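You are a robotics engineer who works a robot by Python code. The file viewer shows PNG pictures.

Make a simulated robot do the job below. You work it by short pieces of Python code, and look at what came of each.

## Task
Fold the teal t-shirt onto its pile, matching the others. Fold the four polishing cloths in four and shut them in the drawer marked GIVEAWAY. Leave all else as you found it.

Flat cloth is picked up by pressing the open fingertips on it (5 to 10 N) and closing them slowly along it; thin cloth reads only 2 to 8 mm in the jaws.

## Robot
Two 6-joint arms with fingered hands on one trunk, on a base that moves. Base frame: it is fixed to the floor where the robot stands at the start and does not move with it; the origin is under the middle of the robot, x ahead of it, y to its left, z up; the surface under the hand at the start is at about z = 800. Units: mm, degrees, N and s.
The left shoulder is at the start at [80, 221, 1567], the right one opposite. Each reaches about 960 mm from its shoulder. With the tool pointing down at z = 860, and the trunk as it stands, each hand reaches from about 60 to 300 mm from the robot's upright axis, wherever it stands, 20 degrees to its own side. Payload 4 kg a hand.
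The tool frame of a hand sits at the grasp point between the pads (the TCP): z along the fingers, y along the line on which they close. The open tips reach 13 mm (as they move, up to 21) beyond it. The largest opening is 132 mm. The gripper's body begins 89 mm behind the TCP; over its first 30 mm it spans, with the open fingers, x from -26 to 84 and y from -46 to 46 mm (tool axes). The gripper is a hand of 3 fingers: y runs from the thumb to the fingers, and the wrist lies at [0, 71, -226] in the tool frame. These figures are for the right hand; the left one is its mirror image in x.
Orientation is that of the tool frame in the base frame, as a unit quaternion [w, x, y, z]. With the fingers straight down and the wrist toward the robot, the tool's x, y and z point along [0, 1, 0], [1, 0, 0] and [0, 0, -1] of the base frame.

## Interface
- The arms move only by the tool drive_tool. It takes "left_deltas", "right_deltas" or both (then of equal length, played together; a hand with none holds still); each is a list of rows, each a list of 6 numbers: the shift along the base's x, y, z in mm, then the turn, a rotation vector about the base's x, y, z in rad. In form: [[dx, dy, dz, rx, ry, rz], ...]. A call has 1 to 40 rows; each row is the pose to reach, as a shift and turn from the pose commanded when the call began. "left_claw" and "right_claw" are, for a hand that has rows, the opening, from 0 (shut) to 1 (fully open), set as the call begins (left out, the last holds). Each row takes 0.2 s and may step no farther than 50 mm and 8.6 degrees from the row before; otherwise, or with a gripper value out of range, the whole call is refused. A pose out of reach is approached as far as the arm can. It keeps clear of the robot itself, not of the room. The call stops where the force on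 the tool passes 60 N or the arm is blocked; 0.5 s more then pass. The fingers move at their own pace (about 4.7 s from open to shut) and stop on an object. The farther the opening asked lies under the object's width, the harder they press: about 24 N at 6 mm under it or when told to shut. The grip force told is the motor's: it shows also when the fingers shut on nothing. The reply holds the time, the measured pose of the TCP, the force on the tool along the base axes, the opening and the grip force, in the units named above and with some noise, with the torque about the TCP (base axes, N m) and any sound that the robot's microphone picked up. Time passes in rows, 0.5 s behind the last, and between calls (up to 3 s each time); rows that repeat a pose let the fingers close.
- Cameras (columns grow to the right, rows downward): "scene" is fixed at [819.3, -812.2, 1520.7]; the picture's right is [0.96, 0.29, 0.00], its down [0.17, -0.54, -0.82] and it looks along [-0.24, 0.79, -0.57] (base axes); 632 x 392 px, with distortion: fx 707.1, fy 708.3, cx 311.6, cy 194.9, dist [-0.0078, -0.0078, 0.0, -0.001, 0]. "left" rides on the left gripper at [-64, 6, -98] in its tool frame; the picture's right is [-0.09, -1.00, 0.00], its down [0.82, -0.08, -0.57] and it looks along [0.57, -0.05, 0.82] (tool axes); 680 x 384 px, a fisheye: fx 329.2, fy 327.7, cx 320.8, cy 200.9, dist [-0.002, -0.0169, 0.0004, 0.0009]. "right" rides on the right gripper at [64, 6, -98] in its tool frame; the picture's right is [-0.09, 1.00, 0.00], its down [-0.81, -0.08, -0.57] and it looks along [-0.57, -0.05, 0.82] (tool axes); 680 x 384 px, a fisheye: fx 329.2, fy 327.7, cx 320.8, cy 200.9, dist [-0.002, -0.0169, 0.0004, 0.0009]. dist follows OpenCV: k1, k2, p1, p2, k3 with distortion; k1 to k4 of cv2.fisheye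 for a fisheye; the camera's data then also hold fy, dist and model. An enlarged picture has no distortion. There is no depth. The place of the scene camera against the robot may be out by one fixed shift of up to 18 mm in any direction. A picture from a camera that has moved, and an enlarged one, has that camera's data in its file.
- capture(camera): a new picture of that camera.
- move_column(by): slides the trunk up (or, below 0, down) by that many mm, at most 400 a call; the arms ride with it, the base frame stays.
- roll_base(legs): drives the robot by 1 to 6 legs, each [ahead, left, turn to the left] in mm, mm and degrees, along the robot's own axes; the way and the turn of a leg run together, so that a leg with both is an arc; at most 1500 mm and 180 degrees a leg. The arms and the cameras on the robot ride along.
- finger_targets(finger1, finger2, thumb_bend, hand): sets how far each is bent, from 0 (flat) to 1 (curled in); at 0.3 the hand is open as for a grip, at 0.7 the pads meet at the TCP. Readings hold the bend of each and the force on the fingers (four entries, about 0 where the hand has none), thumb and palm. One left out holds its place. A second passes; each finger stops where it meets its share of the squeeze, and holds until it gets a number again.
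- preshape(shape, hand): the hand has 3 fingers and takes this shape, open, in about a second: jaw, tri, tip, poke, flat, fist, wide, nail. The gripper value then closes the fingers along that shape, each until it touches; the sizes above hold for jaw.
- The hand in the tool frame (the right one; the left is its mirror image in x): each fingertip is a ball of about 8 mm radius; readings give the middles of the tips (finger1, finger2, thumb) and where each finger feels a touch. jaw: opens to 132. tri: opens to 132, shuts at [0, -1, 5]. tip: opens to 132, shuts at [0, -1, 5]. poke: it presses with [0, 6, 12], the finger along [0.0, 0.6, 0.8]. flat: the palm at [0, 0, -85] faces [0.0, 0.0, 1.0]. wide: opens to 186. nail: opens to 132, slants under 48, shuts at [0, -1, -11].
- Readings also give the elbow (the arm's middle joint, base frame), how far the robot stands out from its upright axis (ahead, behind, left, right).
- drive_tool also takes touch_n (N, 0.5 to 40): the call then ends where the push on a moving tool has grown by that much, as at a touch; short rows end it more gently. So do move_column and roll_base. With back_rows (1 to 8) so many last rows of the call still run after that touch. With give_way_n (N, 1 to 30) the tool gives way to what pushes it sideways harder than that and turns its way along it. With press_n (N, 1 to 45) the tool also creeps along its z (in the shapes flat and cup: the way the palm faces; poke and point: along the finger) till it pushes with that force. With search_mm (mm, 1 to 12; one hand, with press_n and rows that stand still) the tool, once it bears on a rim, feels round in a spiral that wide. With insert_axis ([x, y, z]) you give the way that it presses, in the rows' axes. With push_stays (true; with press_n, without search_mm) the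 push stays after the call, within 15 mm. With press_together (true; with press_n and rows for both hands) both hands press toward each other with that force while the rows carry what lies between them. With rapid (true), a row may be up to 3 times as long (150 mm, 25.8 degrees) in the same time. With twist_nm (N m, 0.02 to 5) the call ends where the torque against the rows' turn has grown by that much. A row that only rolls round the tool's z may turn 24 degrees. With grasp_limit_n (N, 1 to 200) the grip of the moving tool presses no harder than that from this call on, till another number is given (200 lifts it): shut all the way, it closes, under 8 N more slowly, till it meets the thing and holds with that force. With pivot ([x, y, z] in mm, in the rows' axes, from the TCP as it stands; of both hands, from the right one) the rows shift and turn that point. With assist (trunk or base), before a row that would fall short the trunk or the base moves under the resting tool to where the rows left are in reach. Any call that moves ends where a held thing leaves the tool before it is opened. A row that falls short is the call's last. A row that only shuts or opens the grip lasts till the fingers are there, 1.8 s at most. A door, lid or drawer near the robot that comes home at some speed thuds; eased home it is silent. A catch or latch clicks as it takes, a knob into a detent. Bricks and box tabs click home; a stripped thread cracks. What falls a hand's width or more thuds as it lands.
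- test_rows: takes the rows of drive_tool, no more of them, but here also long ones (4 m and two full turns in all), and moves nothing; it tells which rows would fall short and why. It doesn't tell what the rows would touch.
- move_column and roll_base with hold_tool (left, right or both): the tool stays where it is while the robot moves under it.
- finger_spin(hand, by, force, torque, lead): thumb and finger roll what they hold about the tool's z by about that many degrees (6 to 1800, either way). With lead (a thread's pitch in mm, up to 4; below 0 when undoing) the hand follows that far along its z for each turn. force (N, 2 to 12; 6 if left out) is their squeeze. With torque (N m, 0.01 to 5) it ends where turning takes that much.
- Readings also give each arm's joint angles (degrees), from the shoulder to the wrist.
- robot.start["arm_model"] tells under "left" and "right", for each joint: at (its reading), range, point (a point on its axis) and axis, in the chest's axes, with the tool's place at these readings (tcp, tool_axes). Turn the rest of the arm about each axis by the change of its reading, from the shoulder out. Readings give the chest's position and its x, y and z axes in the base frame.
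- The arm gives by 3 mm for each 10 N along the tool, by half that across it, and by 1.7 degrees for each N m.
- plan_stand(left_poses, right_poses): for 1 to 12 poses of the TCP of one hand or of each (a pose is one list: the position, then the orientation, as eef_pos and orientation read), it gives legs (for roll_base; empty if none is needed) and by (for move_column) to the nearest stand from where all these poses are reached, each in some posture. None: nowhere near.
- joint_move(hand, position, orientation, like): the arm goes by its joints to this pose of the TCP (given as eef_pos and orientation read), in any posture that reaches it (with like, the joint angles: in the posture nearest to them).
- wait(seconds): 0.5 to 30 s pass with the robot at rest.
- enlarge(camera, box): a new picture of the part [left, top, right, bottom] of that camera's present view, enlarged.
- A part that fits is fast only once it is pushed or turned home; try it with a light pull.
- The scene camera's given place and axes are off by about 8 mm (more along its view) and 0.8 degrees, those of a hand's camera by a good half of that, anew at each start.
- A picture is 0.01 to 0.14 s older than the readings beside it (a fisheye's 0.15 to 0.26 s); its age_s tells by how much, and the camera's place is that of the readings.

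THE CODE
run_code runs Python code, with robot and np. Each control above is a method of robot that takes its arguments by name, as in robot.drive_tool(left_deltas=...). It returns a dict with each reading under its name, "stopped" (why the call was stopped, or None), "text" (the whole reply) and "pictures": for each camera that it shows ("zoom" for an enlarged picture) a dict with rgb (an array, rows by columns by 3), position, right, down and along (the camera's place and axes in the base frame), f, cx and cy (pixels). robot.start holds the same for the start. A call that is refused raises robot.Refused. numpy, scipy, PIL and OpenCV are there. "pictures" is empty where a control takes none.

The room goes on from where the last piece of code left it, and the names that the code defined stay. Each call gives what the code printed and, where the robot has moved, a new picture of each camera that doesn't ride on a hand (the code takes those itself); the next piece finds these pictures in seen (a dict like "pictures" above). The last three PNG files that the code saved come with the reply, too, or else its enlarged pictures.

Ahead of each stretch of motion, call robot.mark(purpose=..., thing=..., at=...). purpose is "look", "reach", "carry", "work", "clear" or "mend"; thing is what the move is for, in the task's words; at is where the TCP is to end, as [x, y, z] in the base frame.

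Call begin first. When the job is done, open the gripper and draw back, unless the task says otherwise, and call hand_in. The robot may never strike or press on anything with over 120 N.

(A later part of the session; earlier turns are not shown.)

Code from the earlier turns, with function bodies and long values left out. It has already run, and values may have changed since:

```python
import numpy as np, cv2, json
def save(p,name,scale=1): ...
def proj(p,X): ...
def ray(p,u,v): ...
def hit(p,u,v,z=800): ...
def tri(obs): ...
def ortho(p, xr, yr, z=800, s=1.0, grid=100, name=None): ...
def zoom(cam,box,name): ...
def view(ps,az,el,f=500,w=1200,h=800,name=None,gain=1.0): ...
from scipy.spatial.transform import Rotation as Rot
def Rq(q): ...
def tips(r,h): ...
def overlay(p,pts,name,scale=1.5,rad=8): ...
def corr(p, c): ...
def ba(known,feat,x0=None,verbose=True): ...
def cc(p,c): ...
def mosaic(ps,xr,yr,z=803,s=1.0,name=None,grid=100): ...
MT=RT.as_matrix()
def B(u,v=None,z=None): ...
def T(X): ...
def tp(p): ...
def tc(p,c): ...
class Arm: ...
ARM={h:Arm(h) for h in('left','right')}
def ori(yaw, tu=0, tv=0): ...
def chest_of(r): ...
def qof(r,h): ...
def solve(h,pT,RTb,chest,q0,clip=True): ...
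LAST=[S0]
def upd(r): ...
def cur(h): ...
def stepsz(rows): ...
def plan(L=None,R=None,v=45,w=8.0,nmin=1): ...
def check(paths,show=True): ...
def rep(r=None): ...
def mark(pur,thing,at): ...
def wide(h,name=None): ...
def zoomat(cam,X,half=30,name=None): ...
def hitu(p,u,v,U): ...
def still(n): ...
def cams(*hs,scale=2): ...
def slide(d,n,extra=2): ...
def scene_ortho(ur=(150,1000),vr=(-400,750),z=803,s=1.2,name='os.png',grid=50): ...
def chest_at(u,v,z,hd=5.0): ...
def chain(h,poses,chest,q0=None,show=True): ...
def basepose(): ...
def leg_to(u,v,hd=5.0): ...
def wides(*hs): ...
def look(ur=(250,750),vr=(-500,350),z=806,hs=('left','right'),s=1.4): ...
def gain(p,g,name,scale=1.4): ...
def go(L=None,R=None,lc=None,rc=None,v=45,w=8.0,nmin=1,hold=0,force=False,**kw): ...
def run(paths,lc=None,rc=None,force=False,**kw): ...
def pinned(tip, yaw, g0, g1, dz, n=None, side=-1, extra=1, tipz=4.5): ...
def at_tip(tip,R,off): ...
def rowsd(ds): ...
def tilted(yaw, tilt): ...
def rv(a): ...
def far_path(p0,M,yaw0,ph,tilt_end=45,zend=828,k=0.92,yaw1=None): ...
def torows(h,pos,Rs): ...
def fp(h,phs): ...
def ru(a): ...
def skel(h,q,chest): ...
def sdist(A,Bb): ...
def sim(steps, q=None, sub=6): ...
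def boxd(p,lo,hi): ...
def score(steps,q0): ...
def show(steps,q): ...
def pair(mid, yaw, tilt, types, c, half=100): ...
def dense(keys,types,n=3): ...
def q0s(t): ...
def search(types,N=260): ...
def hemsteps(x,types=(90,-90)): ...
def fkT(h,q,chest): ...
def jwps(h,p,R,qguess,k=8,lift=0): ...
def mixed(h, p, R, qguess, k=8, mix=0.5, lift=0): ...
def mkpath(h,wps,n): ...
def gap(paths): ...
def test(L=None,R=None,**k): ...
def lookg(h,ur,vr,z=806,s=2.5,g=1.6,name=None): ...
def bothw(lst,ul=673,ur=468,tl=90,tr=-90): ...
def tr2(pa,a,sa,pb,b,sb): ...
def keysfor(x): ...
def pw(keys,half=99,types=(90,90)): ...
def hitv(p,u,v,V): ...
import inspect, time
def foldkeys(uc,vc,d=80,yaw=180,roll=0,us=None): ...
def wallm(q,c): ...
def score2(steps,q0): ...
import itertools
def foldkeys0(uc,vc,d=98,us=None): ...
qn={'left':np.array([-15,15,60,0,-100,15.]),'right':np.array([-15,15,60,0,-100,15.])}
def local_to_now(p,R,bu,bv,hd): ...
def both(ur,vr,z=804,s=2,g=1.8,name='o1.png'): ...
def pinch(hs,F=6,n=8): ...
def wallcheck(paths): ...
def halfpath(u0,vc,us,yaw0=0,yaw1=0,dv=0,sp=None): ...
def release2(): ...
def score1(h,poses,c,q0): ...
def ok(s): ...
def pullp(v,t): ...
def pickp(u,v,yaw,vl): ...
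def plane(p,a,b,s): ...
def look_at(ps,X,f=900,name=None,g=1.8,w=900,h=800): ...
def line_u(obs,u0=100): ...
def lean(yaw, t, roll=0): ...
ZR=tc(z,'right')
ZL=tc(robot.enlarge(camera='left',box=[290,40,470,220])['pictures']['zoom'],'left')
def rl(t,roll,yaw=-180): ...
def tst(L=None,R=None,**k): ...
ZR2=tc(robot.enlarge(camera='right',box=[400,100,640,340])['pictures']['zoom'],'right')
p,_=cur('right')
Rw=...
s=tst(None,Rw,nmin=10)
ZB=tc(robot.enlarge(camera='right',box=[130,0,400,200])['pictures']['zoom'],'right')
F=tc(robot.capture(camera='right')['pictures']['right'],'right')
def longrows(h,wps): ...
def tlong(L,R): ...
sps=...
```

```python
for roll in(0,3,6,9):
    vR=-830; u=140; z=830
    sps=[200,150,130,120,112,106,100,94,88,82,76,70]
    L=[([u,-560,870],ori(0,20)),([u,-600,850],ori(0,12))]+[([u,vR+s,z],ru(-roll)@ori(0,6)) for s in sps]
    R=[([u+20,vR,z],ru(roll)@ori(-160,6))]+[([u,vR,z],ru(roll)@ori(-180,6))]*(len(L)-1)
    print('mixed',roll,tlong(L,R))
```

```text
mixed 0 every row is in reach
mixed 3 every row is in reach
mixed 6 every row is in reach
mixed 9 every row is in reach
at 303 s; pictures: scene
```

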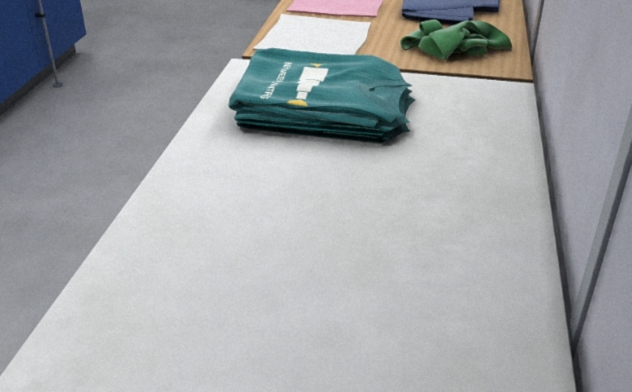

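```python
vR=-780; u=140; z=830
sps=[200,180,160,140,120,100,88,76,64,50,35,20]
L=[([u,-520,870],ori(0,20)),([u,-540,850],ori(0,16))]+[([u,vR+s,z],ori(0,14)) for s in sps]
R=[([u+20,vR-60,z],ori(-90,14))]+[([u,vR,z],ori(0,14))]*(len(L)-1)
print('both 0',tlong(L,R)); print(list(enumerate(sps,3)))
vR=-830
L=[([u,-560,870],ori(0,20)),([u,-600,850],ori(0,12))]+[([u,vR+s,z],ori(0,6)) for s in sps]
R=[([u+20,vR,z],ori(-160,6))]+[([u,vR,z],ori(-180,6))]*(len(L)-1)
print('mixed',tlong(L,R))
```

```text
both 0 left hand would fall short: row 10, 11, 12, 13, 14 (row 10: the arm would meet the other arm; short by 7.0 mm and 0.0 degrees; another posture of the arm reaches the last
[(3, 200), (4, 180), (5, 160), (6, 140), (7, 120), (8, 100), (9, 88), (10, 76), (11, 64), (12, 50), (13, 35), (14, 20)]
mixed left hand would fall short: row 14 (row 14: the arm would meet the other arm; short by 14.0 mm and 0.0 degrees; the last pose is in reach with the trunk moved by -100.0 m
at 303 s; pictures: scene
```

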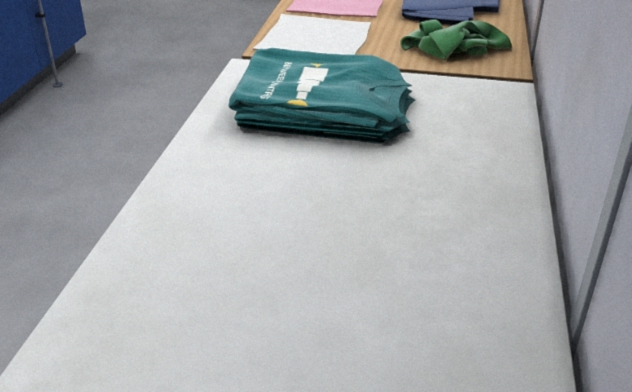

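```python
def Rz(a): return Rot.from_rotvec([0,0,np.radians(a)]).as_matrix()
def W1(uc,vc,yl,yr,leftfar,d):
    # first fold with the fold line along u, laid toward d*v
    K=[(0,860,0),(0,815,0),(-20,890,10),(-45,942,20),(-5,903,29),(45,860,36),(80,828,42),(110,860,28)]
    s=1 if leftfar else -1
    return [((np.array([uc+s*97,vc+d*x,z]),ru(-d*t)@ori(yl)),(np.array([uc-s*97,vc+d*x,z]),ru(-d*t)@ori(yr))) for x,z,t in K]
def W2(uc,vc):
    K=[(0,860,5),(0,816,0),(0,890,10),(-20,945,15)]
    return [((np.array([uc+x,vc+43,z]),ru(-2)@rv(t)@ori(-180)),(np.array([uc+x,vc-43,z]),ru(2)@rv(t)@ori(180))) for x,z,t in K]
def skel2(h,q,chest):
    x,R,pts,_=ARM[h].fk(q); c,C=chest
    cam=x+R@[(-64 if h=='left' else 64),6,-105]
    segs=[(pts[1],pts[2],65),(pts[2],pts[3],58),(pts[3],pts[4],46),(pts[4],x+R@[0,10,-140],44),(x+R@[0,10,-140],x+R@[0,0,-10],36),(cam,cam,25)]
    return [(T(c+C@a),T(c+C@b),r) for a,b,r in segs]
def score3(steps,q0,c):
    q=dict(q0); m=99; g=1e9; bd=1e9; st=99
    for l,r in steps:
        for h,(p,R) in(('left',l),('right',r)):
            q[h],e=ARM[h].ik(c[1].T@(B(p)-c[0]),c[1].T@MT@R,q[h],it=40); m=min(m,ARM[h].margin(q[h])); st=min(st,q[h][2])
            if e>4: return -100,None
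            bd=min(bd,boxd(ARM[h].fk(q[h])[2][2],np.array([-220,-110,-900]),np.array([-30,110,0])))
        g=min(g,sdist(skel2('left',q['left'],c),skel2('right',q['right'],c)))
    return min(m,g,(bd-62)/2,st-15),(round(m),round(g),round(bd),round(st))
def qg(h,yaw):
    s=1 if h=='left' else -1; y=s*yaw
    return np.array([-15,15,60,40*np.sin(np.radians(y)),-75-25*np.cos(np.radians(y)),y+15.])
t0=time.time(); res=[]
for (yl,yr),lf,d in itertools.product([(-90,90),(90,90),(-90,-90),(90,-90)],(0,1),(1,-1)):
    best=[]
    for bv,hd,cz in itertools.product([-300,-200,-100,0,100,200,300],[-25,-10,5,20,35],[1515,1450]):
        bu=-75-abs(hd-5)*1.5; c=chest_at(bu,910+bv,cz,hd)
        s=score3(W1(390,910,yl,yr,lf,d),{'left':qg('left',yl),'right':qg('right',yr)},c)
        if s[0]>0:
            s2=score3(W2(390,910+d*38),{'left':qg('left',-180),'right':qg('right',180)},c)
            best.append((round(min(s[0],s2[0]+10)),bv,hd,cz,s[1],s2[1]))
    best.sort(key=lambda a:-a[0]); print((yl,yr),'leftfar',lf,'dir',d,best[:3])
print(time.time()-t0)
```

```text
(-90, 90) leftfar 0 dir 1 []
(-90, 90) leftfar 0 dir -1 []
(-90, 90) leftfar 1 dir 1 []
(-90, 90) leftfar 1 dir -1 []
(90, 90) leftfar 0 dir 1 []
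(90, 90) leftfar 0 dir -1 []
(90, 90) leftfar 1 dir 1 []
(90, 90) leftfar 1 dir -1 []
(-90, -90) leftfar 0 dir 1 []
(-90, -90) leftfar 0 dir -1 []
(-90, -90) leftfar 1 dir 1 []
(-90, -90) leftfar 1 dir -1 []
(90, -90) leftfar 0 dir 1 [(11, 0, 20, 1450, (14, 23, 168, 26), (18, 7, 144, 82)), (7, 0, 35, 1450, (11, 7, 198, 50), (14, 7, 117, 64)), (6, 100, 20, 1515, (18, 6, 176, 32), (15, 7, 118, 57))]
(90, -90) leftfar 0 dir -1 [(8, -100, 5, 1450, (8, 18, 133, 39), (16, 7, 142, 88)), (8, -100, 20, 1450, (8, 9, 168, 52), (14, 7, 148, 84)), (-90, -300, 35, 1450, (2, 67, 201, 34), None)]
(90, -90) leftfar 1 dir 1 [(8, 100, -10, 1450, (8, 9, 168, 52), (14, 7, 148, 84)), (8, 100, 5, 1450, (8, 18, 133, 39), (16, 7, 143, 88)), (-90, 200, -25, 1515, (15, 41, 202, 25), None)]
(90, -90) leftfar 1 dir -1 [(11, 0, -10, 1450, (14, 23, 169, 26), (18, 7, 143, 82)), (6, 0, -25, 1450, (11, 6, 198, 50), (14, 7, 117, 64)), (5, -100, -10, 1515, (18, 5, 176, 32), (15, 7, 118, 57))]
14.837212324142456
at 303 s; pictures: none, as the robot has not moved
```

```python
def tool_pt(p,h,px,s,xplane):
    pos,R=cur(h); d=R.T@ray(p,px[0]/s,px[1]/s); o=R.T@(p['position']-pos); return (o+(xplane-o[0])/d[0]*d).round()
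P=tc(wide('right'),'right')
print('gap',LAST[0]['right_finger_gap'],LAST[0]['right_fingertips'])
for nm,px,x in[('f tip',(523,436),12),('f k1',(563,435),21),('f k2',(630,473),24),('f base',(660,660),20),('t tip',(436,463),0),('t k1',(412,483),6),('t k2',(336,523),12),('t base',(345,675),10)]:
    print(nm,tool_pt(P,'right',px,1.4,x))
for nm,px in dict(c1=(370,273),c2=(306,346),c3=(488,175),c4=(559,156),Tend=(503,872),lowT=(945,884)).items(): print(nm,hit(ZB,px[0]/1.6,px[1]/1.6,676 if nm[0]=='c' else 686).round())
```

```text
gap 29.5 [[12.3, 22.2, 4.3], [-12.5, 23.8, 4.4], [0.1, -24.0, 4.1]]
f tip [12. 25.  3.]
f k1 [ 21.  37. -18.]
f k2 [ 24.  45. -50.]
f base [ 20.  28. -90.]
t tip [  0. -22.   3.]
t k1 [  6. -28. -22.]
t k2 [ 12. -46. -50.]
t base [ 10. -24. -88.]
c1 [ 242. -890.  676.]
c2 [ 253. -874.  676.]
c3 [ 224. -911.  676.]
c4 [ 213. -918.  676.]
Tend [ 196. -781.  686.]
lowT [  96. -815.  686.]
at 303 s; pictures: 534_zoom.png
```

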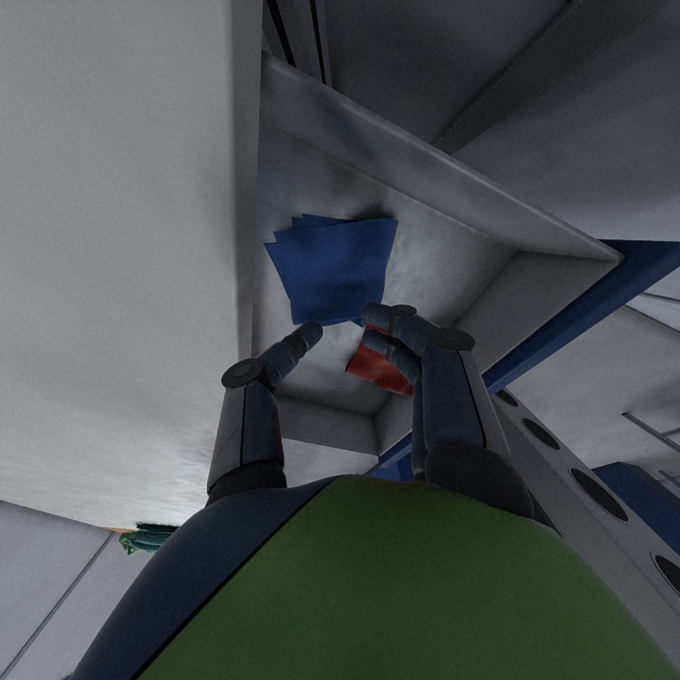

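```python
Rw=[([115,-830,805],ori(-105,6)),([70,-785,790],ori(-50,10)),([32,-744,750],ori(0,7))]
test(None,Rw,w=8.4)
chain('right',[([30,-742,694],ori(0)),([30,-636,694],ori(0)),([128,-888,694],ori(14)),([8,-868,694],ori(0)),([110,-895,690],ori(0))],chest_of(LAST[0]),qn['right'])
```

```text
right n 21 max err 0 min margin 15 q min [ -19.  -20.   84.   10. -100.   18.] max [ 20. -16.  95.  44. -48. 114.] end [ -19.  -16.   84.   10. -100.   18.]
gap 129
every row is in reach
   right [  30 -742  694] [-18.  -6.  63.  11. -95.  15.] e 0 m 20 elbow [-152. -822. 1139.] wrist [ 101. -742.  920.]
   right [  30 -636  694] [-37.   2.  54.  23. -90.  30.] e 0 m 25 elbow [-110. -792. 1142.] wrist [ 101. -636.  920.]
   right [ 128 -888  694] [  8.   9.  45. -14. -92. -18.] e 0 m 23 elbow [ -55. -835. 1151.] wrist [ 197. -871.  920.]
   right [   8 -868  694] [ 12. -11.  67.  -8. -96. -10.] e 0 m 19 elbow [-180. -815. 1140.] wrist [  79. -868.  920.]
   right [ 110 -895  690] [ 13.   7.  46.  -8. -93. -10.] e 0 m 22 elbow [ -66. -840. 1149.] wrist [ 181. -895.  916.]
at 303 s; pictures: scene
```

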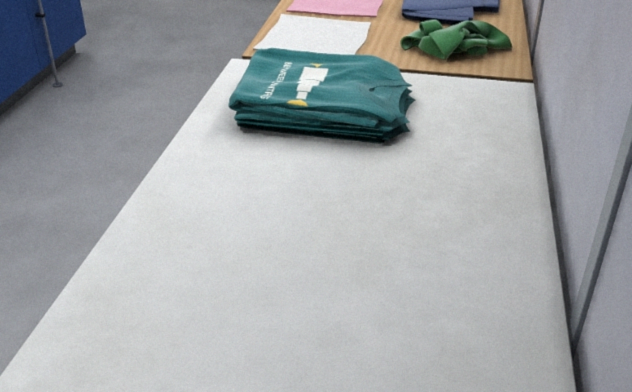

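```python
mark('mend','red polishing cloth',[30,-742,694])
go(None,Rw,w=8.4,rc=0.27)
W=wides('right'); gain(W['right'],1.8,'wr.png')
lookg('right',(-80,260),(-1000,-600),z=685,s=2.4,g=2.0,name='o1.png')
ZR4=tc(robot.enlarge(camera='right',box=[150,20,450,320])['pictures']['zoom'],'right'); gain(ZR4,2.4,'z1.png')
```

```text
t 307.8 stopped None base [-173.9, -615.9, 4.8] chest [-171.2, -617.3, 1515.6]
  left [ 159.5 -478.8  920. ] y ['0.89', '0.00', '0.45'] z ['0.45', '-0.00', '-0.89'] F [-0.6, -0.4, 0.9] gap 39.3 grip 0.1 q [ -20.  -15.  113.    5. -110.   22.]
  right [  32.5 -744.   749.7] y ['0.99', '0.00', '0.12'] z ['0.12', '-0.00', '-0.99'] F [0.4, -0.3, 0.6] gap 36.1 grip 0.1 q [ -19.  -16.   84.   10. -100.   18.]
at 308 s; pictures: scene, wr.png, o1.png, z1.png
```

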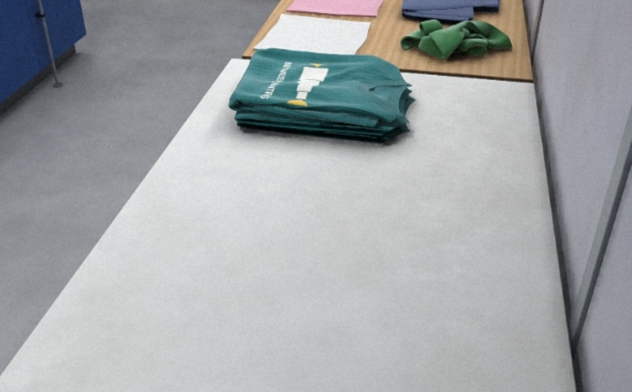

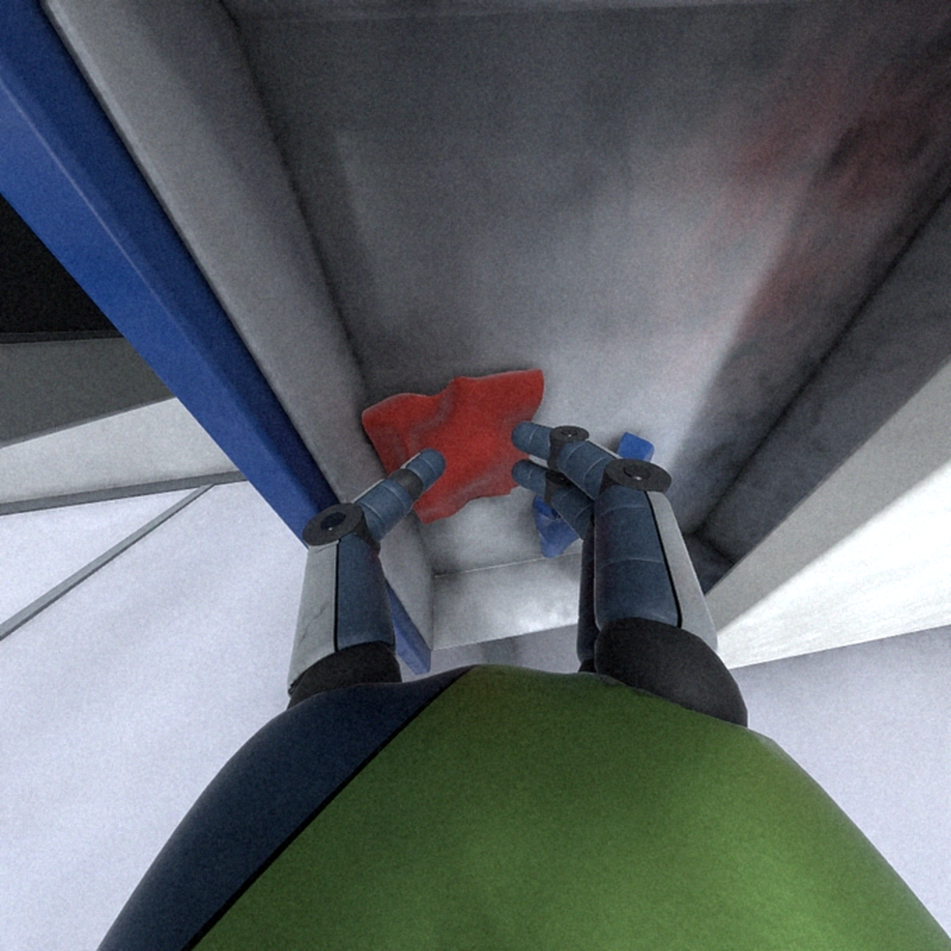

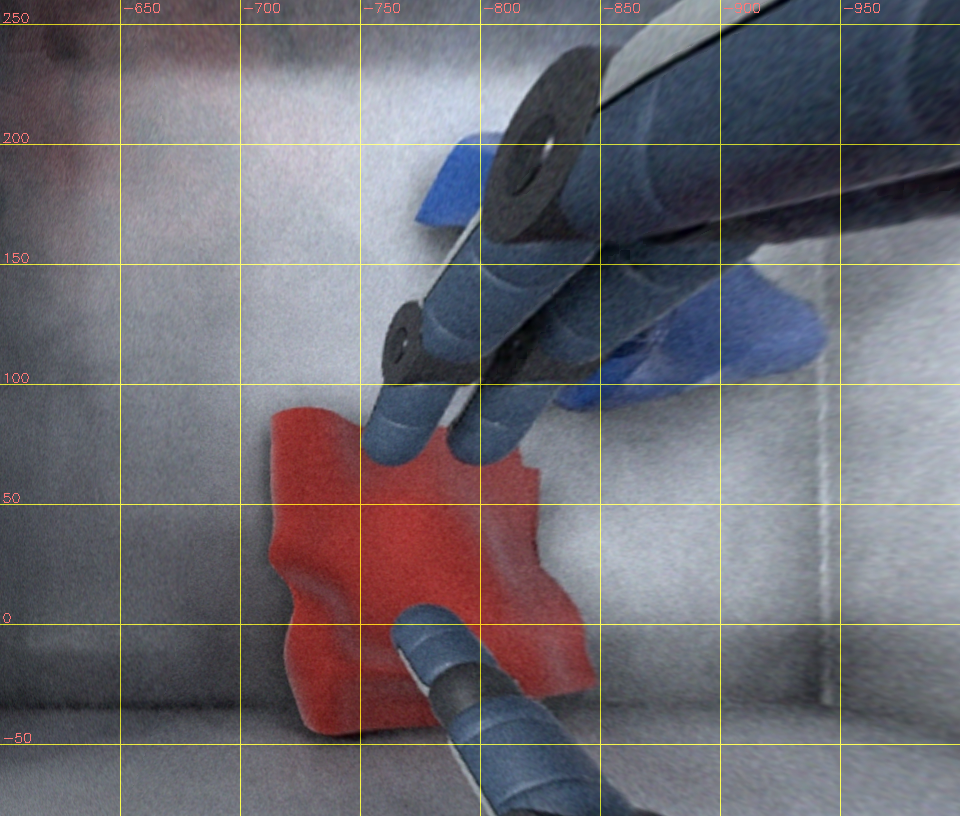

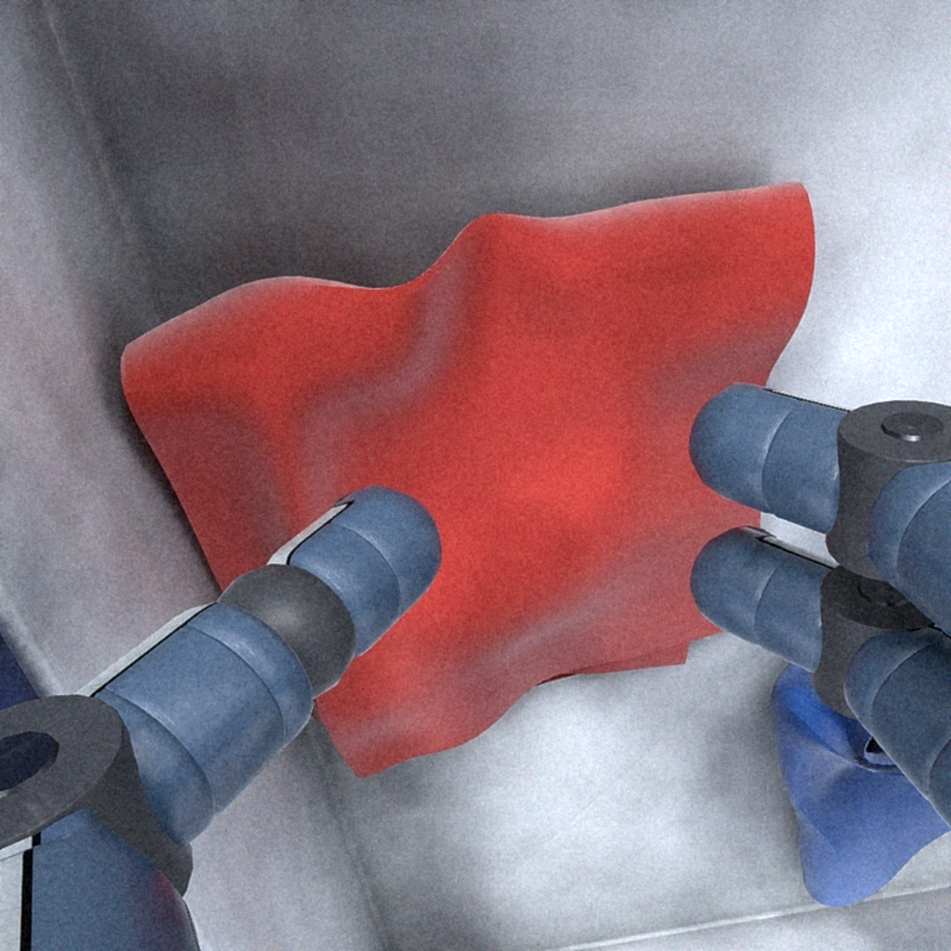

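```python
print('near top corner'); tr2(ZR,(612,787),1.4,ZR4,(361,776),1.4)
print('pinch bump'); tr2(ZL,(97,555),1.4,ZR4,(490,215),1.4)
print('far fold end'); tr2(ZL,(140,54),1.4,ZR4,(803,184),1.4)
print('2nd corner'); tr2(ZL,(944,279),1.4,ZR4,(686,664),1.4)
print('low corner'); tr2(ZR,(630,668),1.4,ZR2,(660,700),1.4)
print('near top corner'); tr2(ZR2,(888,858),1.4,ZR4,(361,776),1.4)
print('T lower tip',[hit(ZR2,924/1.4,792/1.4,z).round() for z in(675,690,700)])
```

```text
near top corner
[ -22.5 -841.7  691.6] [0. 0.]
pinch bump
[  29.  -714.   682.4] [1.2 1.2]
far fold end
[  92.3 -717.1  671.7] [1.1 1.1]
2nd corner
[  71.  -848.9  660.7] [1.6 1.6]
low corner
[  -4.8 -843.4  677.4] [2.8 2.8]
near top corner
[ -23.2 -842.5  691.2] [0.6 0.6]
T lower tip [array([ -33., -839.,  675.]), array([ -21., -854.,  690.]), array([ -13., -864.,  700.])]
at 308 s; pictures: none, as the robot has not moved
```

```python
go(None,[([31,-743,720],ori(0,1)),([30,-742,695],ori(0))],v=20)
for k in range(3):
    r=upd(robot.drive_tool(right_deltas=still(4),press_n=3.5)); print(r['right_ft_force'],cur('right')[0])
    if r['right_ft_force'][2]>2: break
mark('mend','red polishing cloth',[30,-637,692])
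ds=[[2*s,105*s,0] for s in (0.05,0.15,0.28,0.42,0.56,0.7,0.83,0.93,1.0)]
r=upd(robot.drive_tool(right_deltas=rowsd(ds),press_n=3.5)); rep(r)
p,_=cur('right')
go(None,[(p+[0,0,25],None),(p+[15,-30,62],ori(2,4)),([85,-800,765],ori(8,7)),([122,-880,748],ori(13,5))])
W=wides('right'); gain(W['right'],1.8,'wr.png')
lookg('right',(-80,260),(-1000,-580),z=682,s=2.4,g=2.0,name='o1.png')
```

```text
t 309.5 stopped None base [-173.9, -615.9, 4.8] chest [-171.0, -617.3, 1515.6]
  left [ 159.6 -478.7  919.9] y ['0.89', '0.00', '0.45'] z ['0.45', '-0.00', '-0.89'] F [-0.2, -0.3, 0.7] gap 39.3 grip 0.0 q [ -20.  -15.  113.    5. -110.   22.]
  right [  29.8 -742.1  695.4] y ['1.00', '-0.00', '0.00'] z ['0.00', '0.00', '-1.00'] F [0.2, -0.4, 0.4] gap 36.1 grip 0.1 q [-18.  -7.  64.  12. -96.  15.]
[-0.2, -0.2, 0.6] [  29.5 -742.7  692. ]
[0.1, -0.3, 0.8] [  30.2 -743.   689.9]
[0.0, -0.8, 2.4] [  29.2 -742.4  687.8]
t 315.5 stopped None base [-173.9, -615.9, 4.8] chest [-171.0, -616.9, 1515.6]
  left [ 159.6 -478.5  919.9] y ['0.89', '0.00', '0.45'] z ['0.45', '-0.00', '-0.89'] F [-0.2, -0.2, 1.1] gap 39.3 grip 0.2 q [ -20.  -15.  113.    5. -110.   22.]
  right [  31.9 -637.3  686.7] y ['1.00', '-0.00', '0.00'] z ['0.00', '-0.00', '-1.00'] F [0.5, -1.2, 2.9] gap 36.8 grip 0.0 q [-37.   2.  52.  23. -88.  29.]
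t 318.0 stopped None base [-173.9, -615.9, 4.8] chest [-170.8, -617.6, 1515.6]
  left [ 159.4 -479.   920.1] y ['0.89', '0.00', '0.45'] z ['0.45', '-0.00', '-0.89'] F [-0.4, -0.4, 1.1] gap 39.3 grip 0.1 q [ -20.  -15.  113.    5. -110.   22.]
  right [ 121.6 -880.5  747.9] y ['0.97', '0.23', '0.08'] z ['0.08', '0.00', '-1.00'] F [0.2, 0.3, 0.7] gap 35.9 grip 0.1 q [   8.   -4.   72.  -13. -102.  -20.]
at 318 s; pictures: scene, wr.png, o1.png
```

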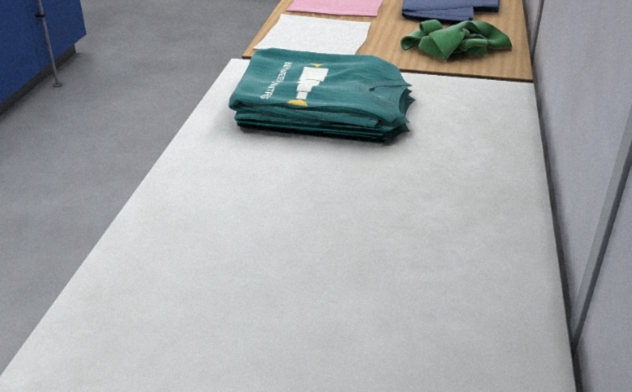

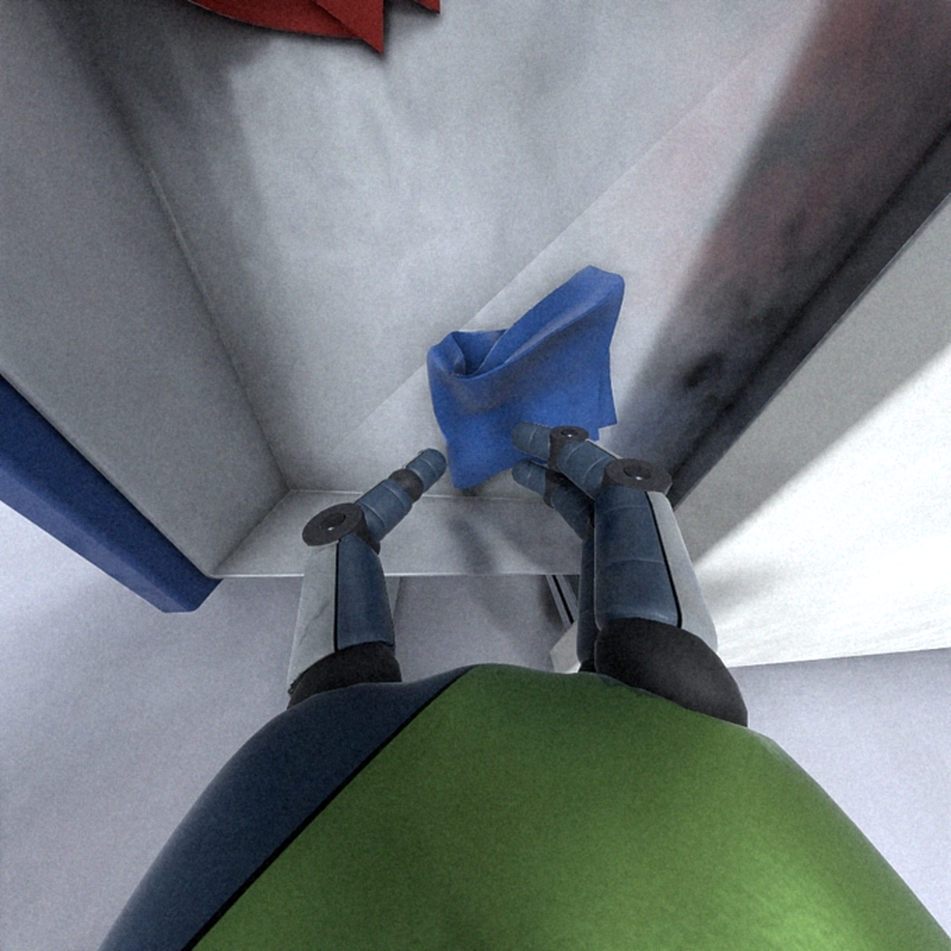

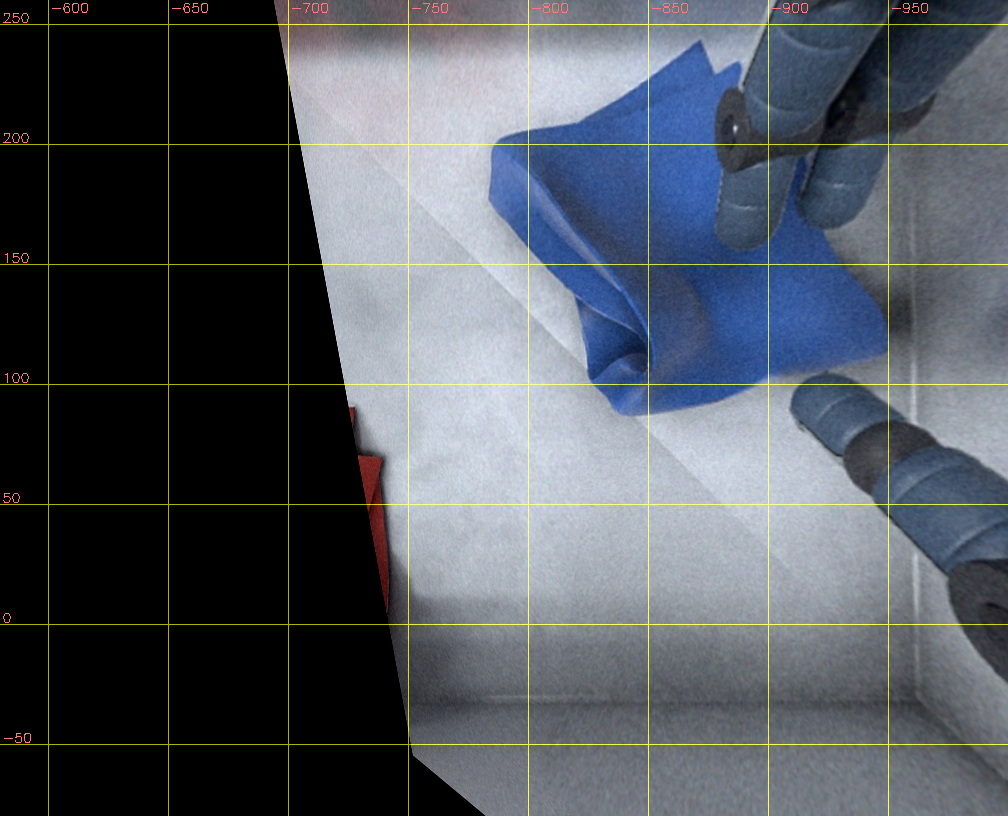

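```python
ZB2=tc(robot.enlarge(camera='right',box=[270,0,510,240])['pictures']['zoom'],'right'); gain(ZB2,2.6,'z1.png')
mark('mend','blue polishing cloth',[18,-862,687])
go(None,[([147,-877,715],ori(14,1)),([151,-876,688],ori(14))],v=20,rc=0.12,nmin=5)
for k in range(3):
    r=upd(robot.drive_tool(right_deltas=still(3),press_n=3.5)); print(r['right_ft_force'],cur('right')[0])
    if r['right_ft_force'][2]>2: break
p,_=cur('right'); S=(0.04,0.11,0.2,0.31,0.42,0.53,0.64,0.75,0.85,0.94,1.0)
r=run({'right':(np.array([p+np.array([18-p[0],-860-p[1],0])*s for s in S]),np.array([ori(14-15*s) for s in S]))},press_n=3.5)
p,_=cur('right')
go(None,[(p+[0,0,25],None),(p+[25,0,55],ori(0,3)),([85,-875,752],ori(3,5))],v=30)
W=wides('right'); gain(W['right'],1.8,'wr.png')
lookg('right',(-60,200),(-1000,-720),z=676,s=3.4,g=2.0,name='o1.png')
```

```text
t 319.5 stopped None base [-173.9, -615.9, 4.8] chest [-169.9, -617.5, 1515.6]
  left [ 159.7 -478.9  920. ] y ['0.89', '0.00', '0.45'] z ['0.45', '-0.00', '-0.89'] F [-0.3, -0.2, 1.3] gap 39.3 grip 0.0 q [ -20.  -15.  113.    5. -110.   22.]
  right [ 150.8 -875.9  687.4] y ['0.97', '0.24', '0.00'] z ['0.00', '-0.00', '-1.00'] F [0.2, -0.6, 1.2] gap 16.1 grip 0.1 q [  6.  14.  37. -13. -89. -15.]
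[0.0, -0.1, 2.1] [ 151.2 -876.2  686.6]
t 323.2 stopped None base [-173.9, -615.9, 4.8] chest [-171.1, -617.3, 1515.7]
  left [ 159.6 -478.8  920. ] y ['0.89', '0.00', '0.45'] z ['0.45', '-0.00', '-0.89'] F [-0.3, -0.6, 1.2] gap 39.3 grip 0.1 q [ -20.  -15.  113.    5. -110.   22.]
  right [  18.5 -859.9  686.5] y ['1.00', '-0.02', '0.00'] z ['0.00', '-0.01', '-1.00'] F [1.9, -0.6, 4.4] gap 14.8 grip 0.0 q [ 10.  -9.  64.  -6. -95.  -7.]
t 325.0 stopped None base [-173.9, -615.9, 4.8] chest [-170.8, -617.6, 1515.6]
  left [ 159.7 -479.   920. ] y ['0.89', '0.00', '0.45'] z ['0.45', '-0.00', '-0.89'] F [0.0, -0.4, 1.4] gap 39.3 grip 0.2 q [ -20.  -15.  113.    5. -110.   22.]
  right [  84.2 -875.1  750.8] y ['1.00', '0.05', '0.08'] z ['0.08', '0.01', '-1.00'] F [-0.7, -0.2, 0.4] gap 14.5 grip 0.0 q [  10.   -9.   78.   -8. -104.  -13.]
at 325 s; pictures: scene, z1.png, wr.png, o1.png
```

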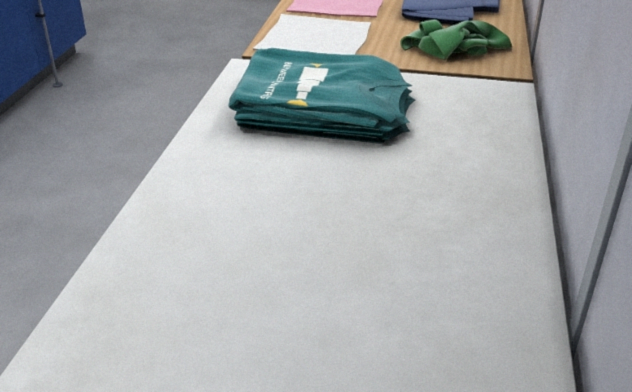

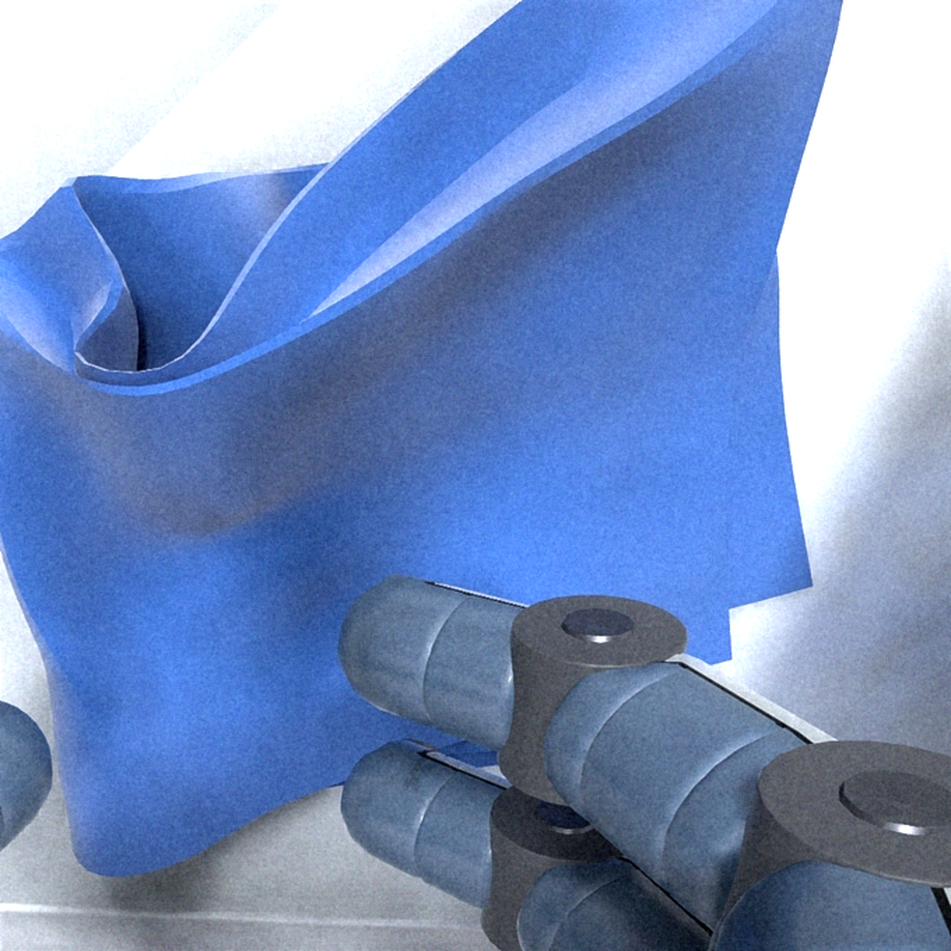

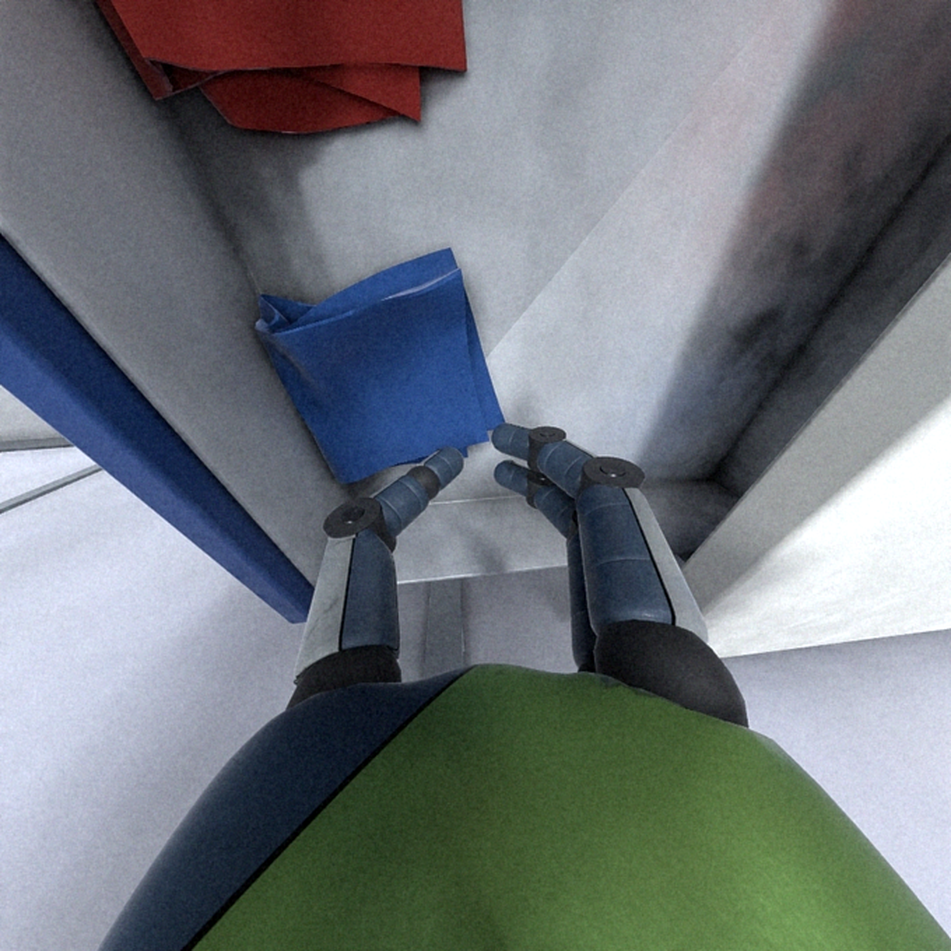

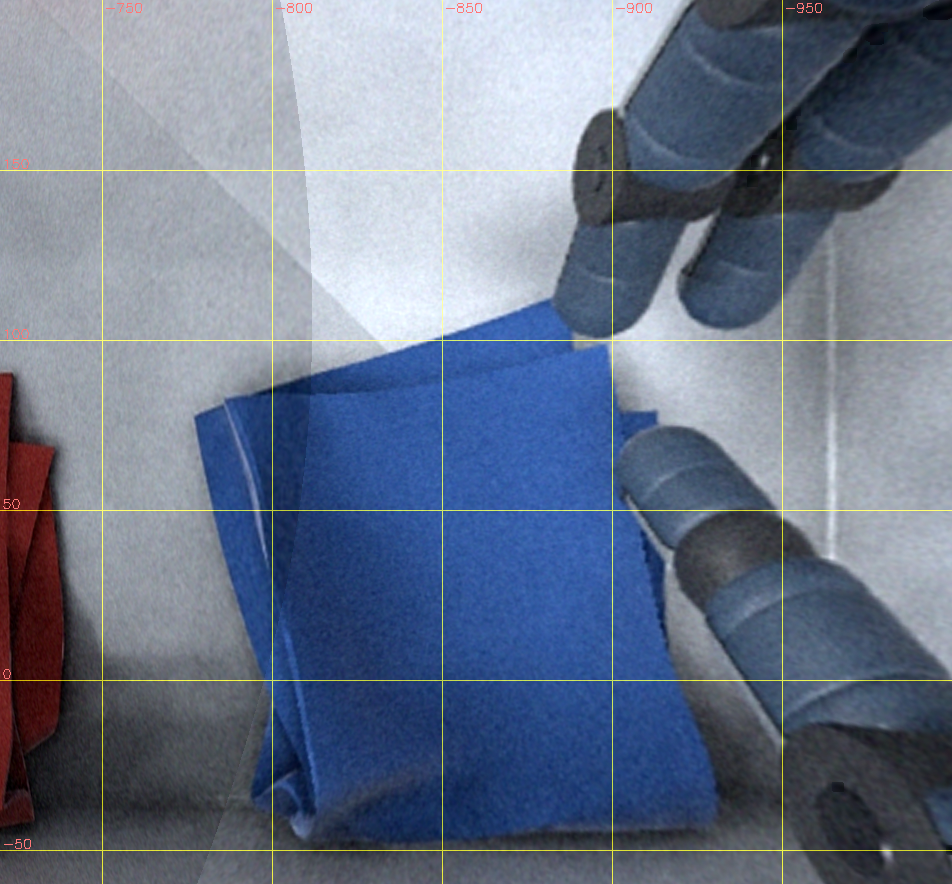

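```python
ZB3=tc(robot.enlarge(camera='right',box=[200,0,440,240])['pictures']['zoom'],'right'); gain(ZB3,2.6,'z1.png')
Rp=Rz(12)@ori(0,-4); TH=np.array([75,-880,683.]); P=at_tip(TH,Rp,[0,-22.5,4.3]); print(P)
mark('mend','blue polishing cloth',P)
go(None,[(P+[0,0,25],Rz(11)@ori(0,-2)),(P+[0,0,1],Rp)],v=20,rc=0.215,nmin=6)
for k in range(3):
    r=upd(robot.drive_tool(right_deltas=still(3),press_n=5)); print(r['right_ft_force'],cur('right')[0],r['right_finger forces'])
    if r['right_ft_force'][2]>3.2: break
z=tc(robot.enlarge(camera='right',box=[200,20,440,260])['pictures']['zoom'],'right'); gain(z,2.6,'z2.png'); print(T(tips(r,'right')).round(1))
```

```text
[  97.2 -875.3  685.7]
t 326.6 stopped None base [-173.9, -615.9, 4.8] chest [-170.4, -617.5, 1515.6]
  left [ 159.6 -478.9  920. ] y ['0.89', '0.00', '0.45'] z ['0.45', '-0.00', '-0.89'] F [0.1, 0.0, 1.5] gap 39.3 grip 0.0 q [ -20.  -15.  113.    5. -110.   22.]
  right [  97.5 -875.1  687.1] y ['0.98', '0.21', '-0.07'] z ['-0.06', '-0.02', '-1.00'] F [-0.2, -0.1, 1.2] gap 26.6 grip 0.0 q [  6.   6.  46. -13. -94. -14.]
[0.3, -0.4, 1.0] [  97.  -875.5  685.6] [0.1, 0.0, 0.0, 0.0, 0.0, 0.0]
[-0.3, -1.0, 5.6] [  98.1 -875.4  684.9] [0.5, 0.6, 0.1, 0.0, 0.1, 0.0]
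[[ 116.7 -859.2  678.5]
 [ 122.1 -882.1  678.2]
 [  74.5 -880.   682.5]]
at 329 s; pictures: scene, z1.png, z2.png
```

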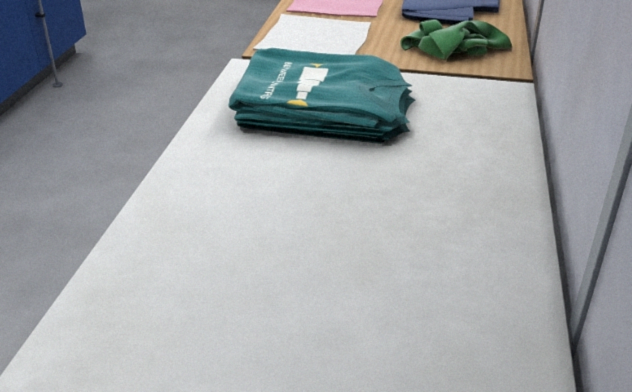

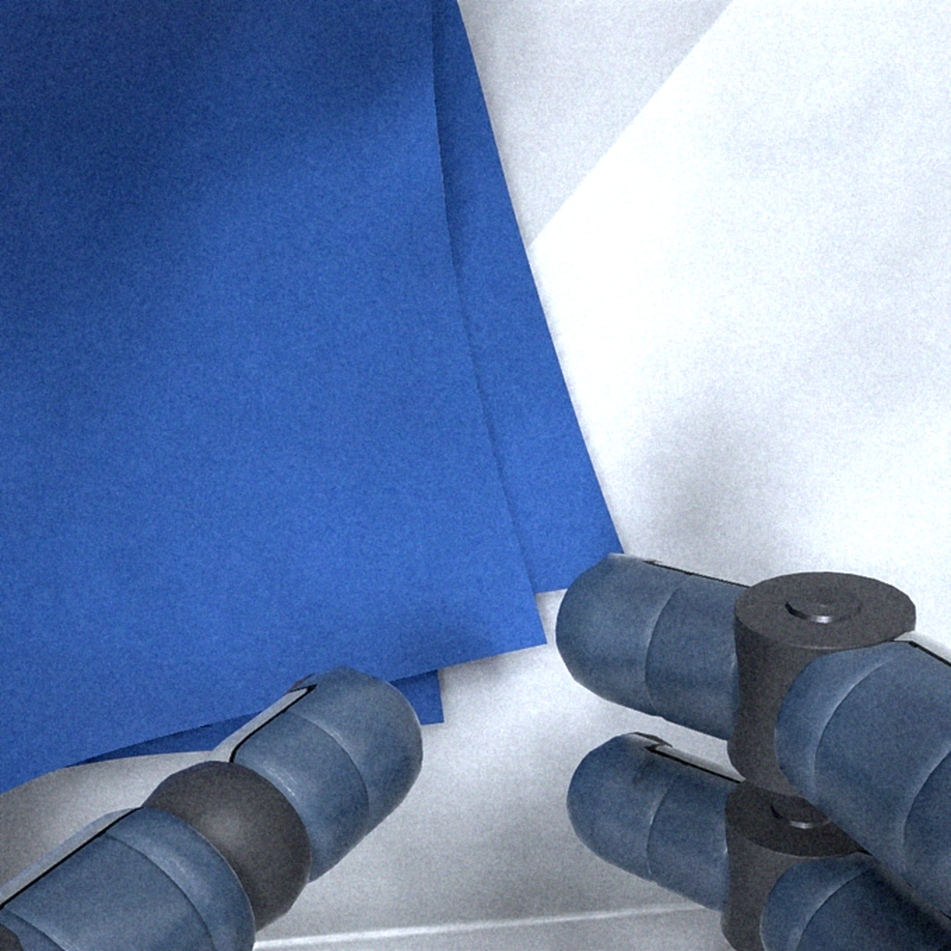

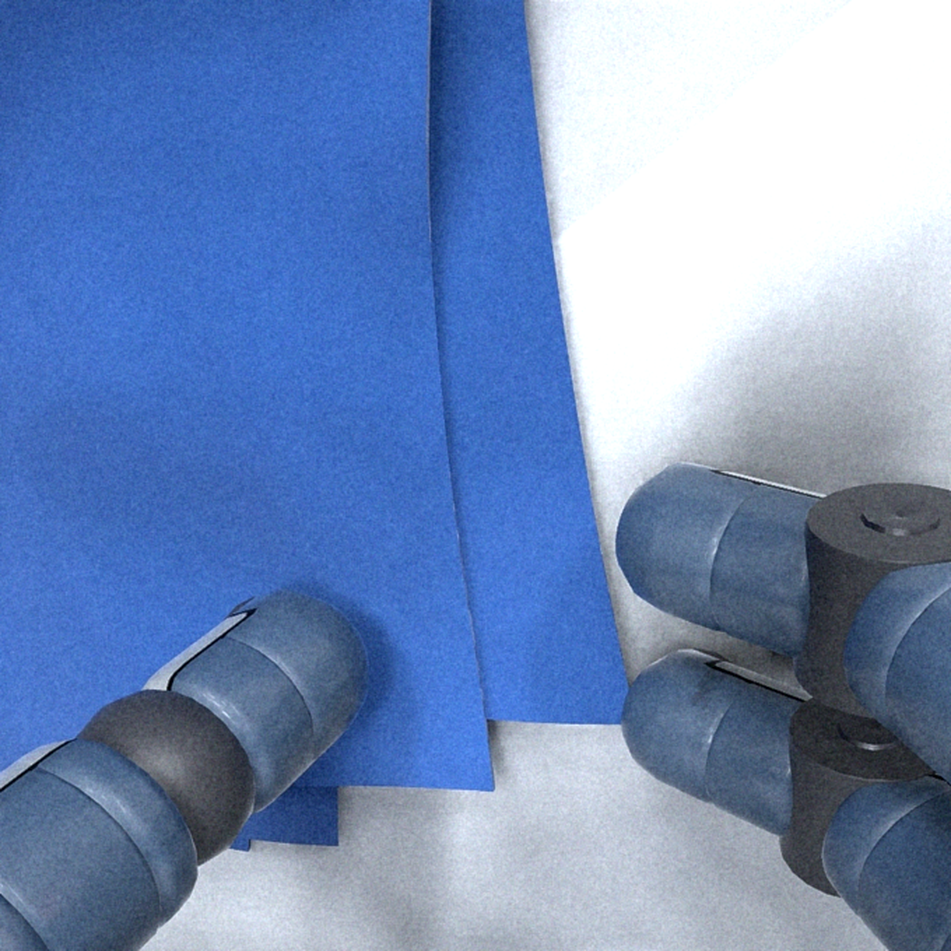

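```python
p0,R0c=cur('right'); th=p0+R0c@[0,-22,4.1]
pos=[];Rs=[]
for i in range(8):
    f=min(1,(i+1)/5); R=Rz(12)@ori(0,-3.6-4*f**2); pos.append(th-[0,0,0.3]-R@[0,-22+12.5*f,4.1]); Rs.append(R)
r=run({'right':(np.array(pos),np.array(Rs))},rc=0,press_n=5,grasp_limit_n=12); print(r['right_fingertips'],T(tips(r,'right')).round(1))
z=tc(robot.enlarge(camera='right',box=[200,20,440,260])['pictures']['zoom'],'right'); gain(z,2.6,'z2.png')
gain(wide('right'),2,'wr.png')
```

```text
t 330.6 stopped None base [-173.8, -615.9, 4.8] chest [-170.6, -617.6, 1515.6]
  left [ 159.6 -478.9  919.9] y ['0.89', '0.00', '0.45'] z ['0.45', '-0.00', '-0.89'] F [-0.3, 0.0, 1.8] gap 39.3 grip 0.1 q [ -20.  -15.  113.    5. -110.   22.]
  right [  85.6 -878.   685.7] y ['0.97', '0.21', '-0.13'] z ['-0.13', '-0.03', '-0.99'] F [-0.1, -0.7, 2.7] gap 0.0 grip 12.0 q [  6.   8.  41. -14. -96. -14.]
[[11.4, 4.5, 5.7], [-12.5, 5.1, 6.0], [0.3, -7.2, 4.1]] [[  86.9 -866.1  679.5]
 [  92.4 -889.3  679.1]
 [  78.  -879.3  682.6]]
at 331 s; pictures: scene, z2.png, wr.png
```

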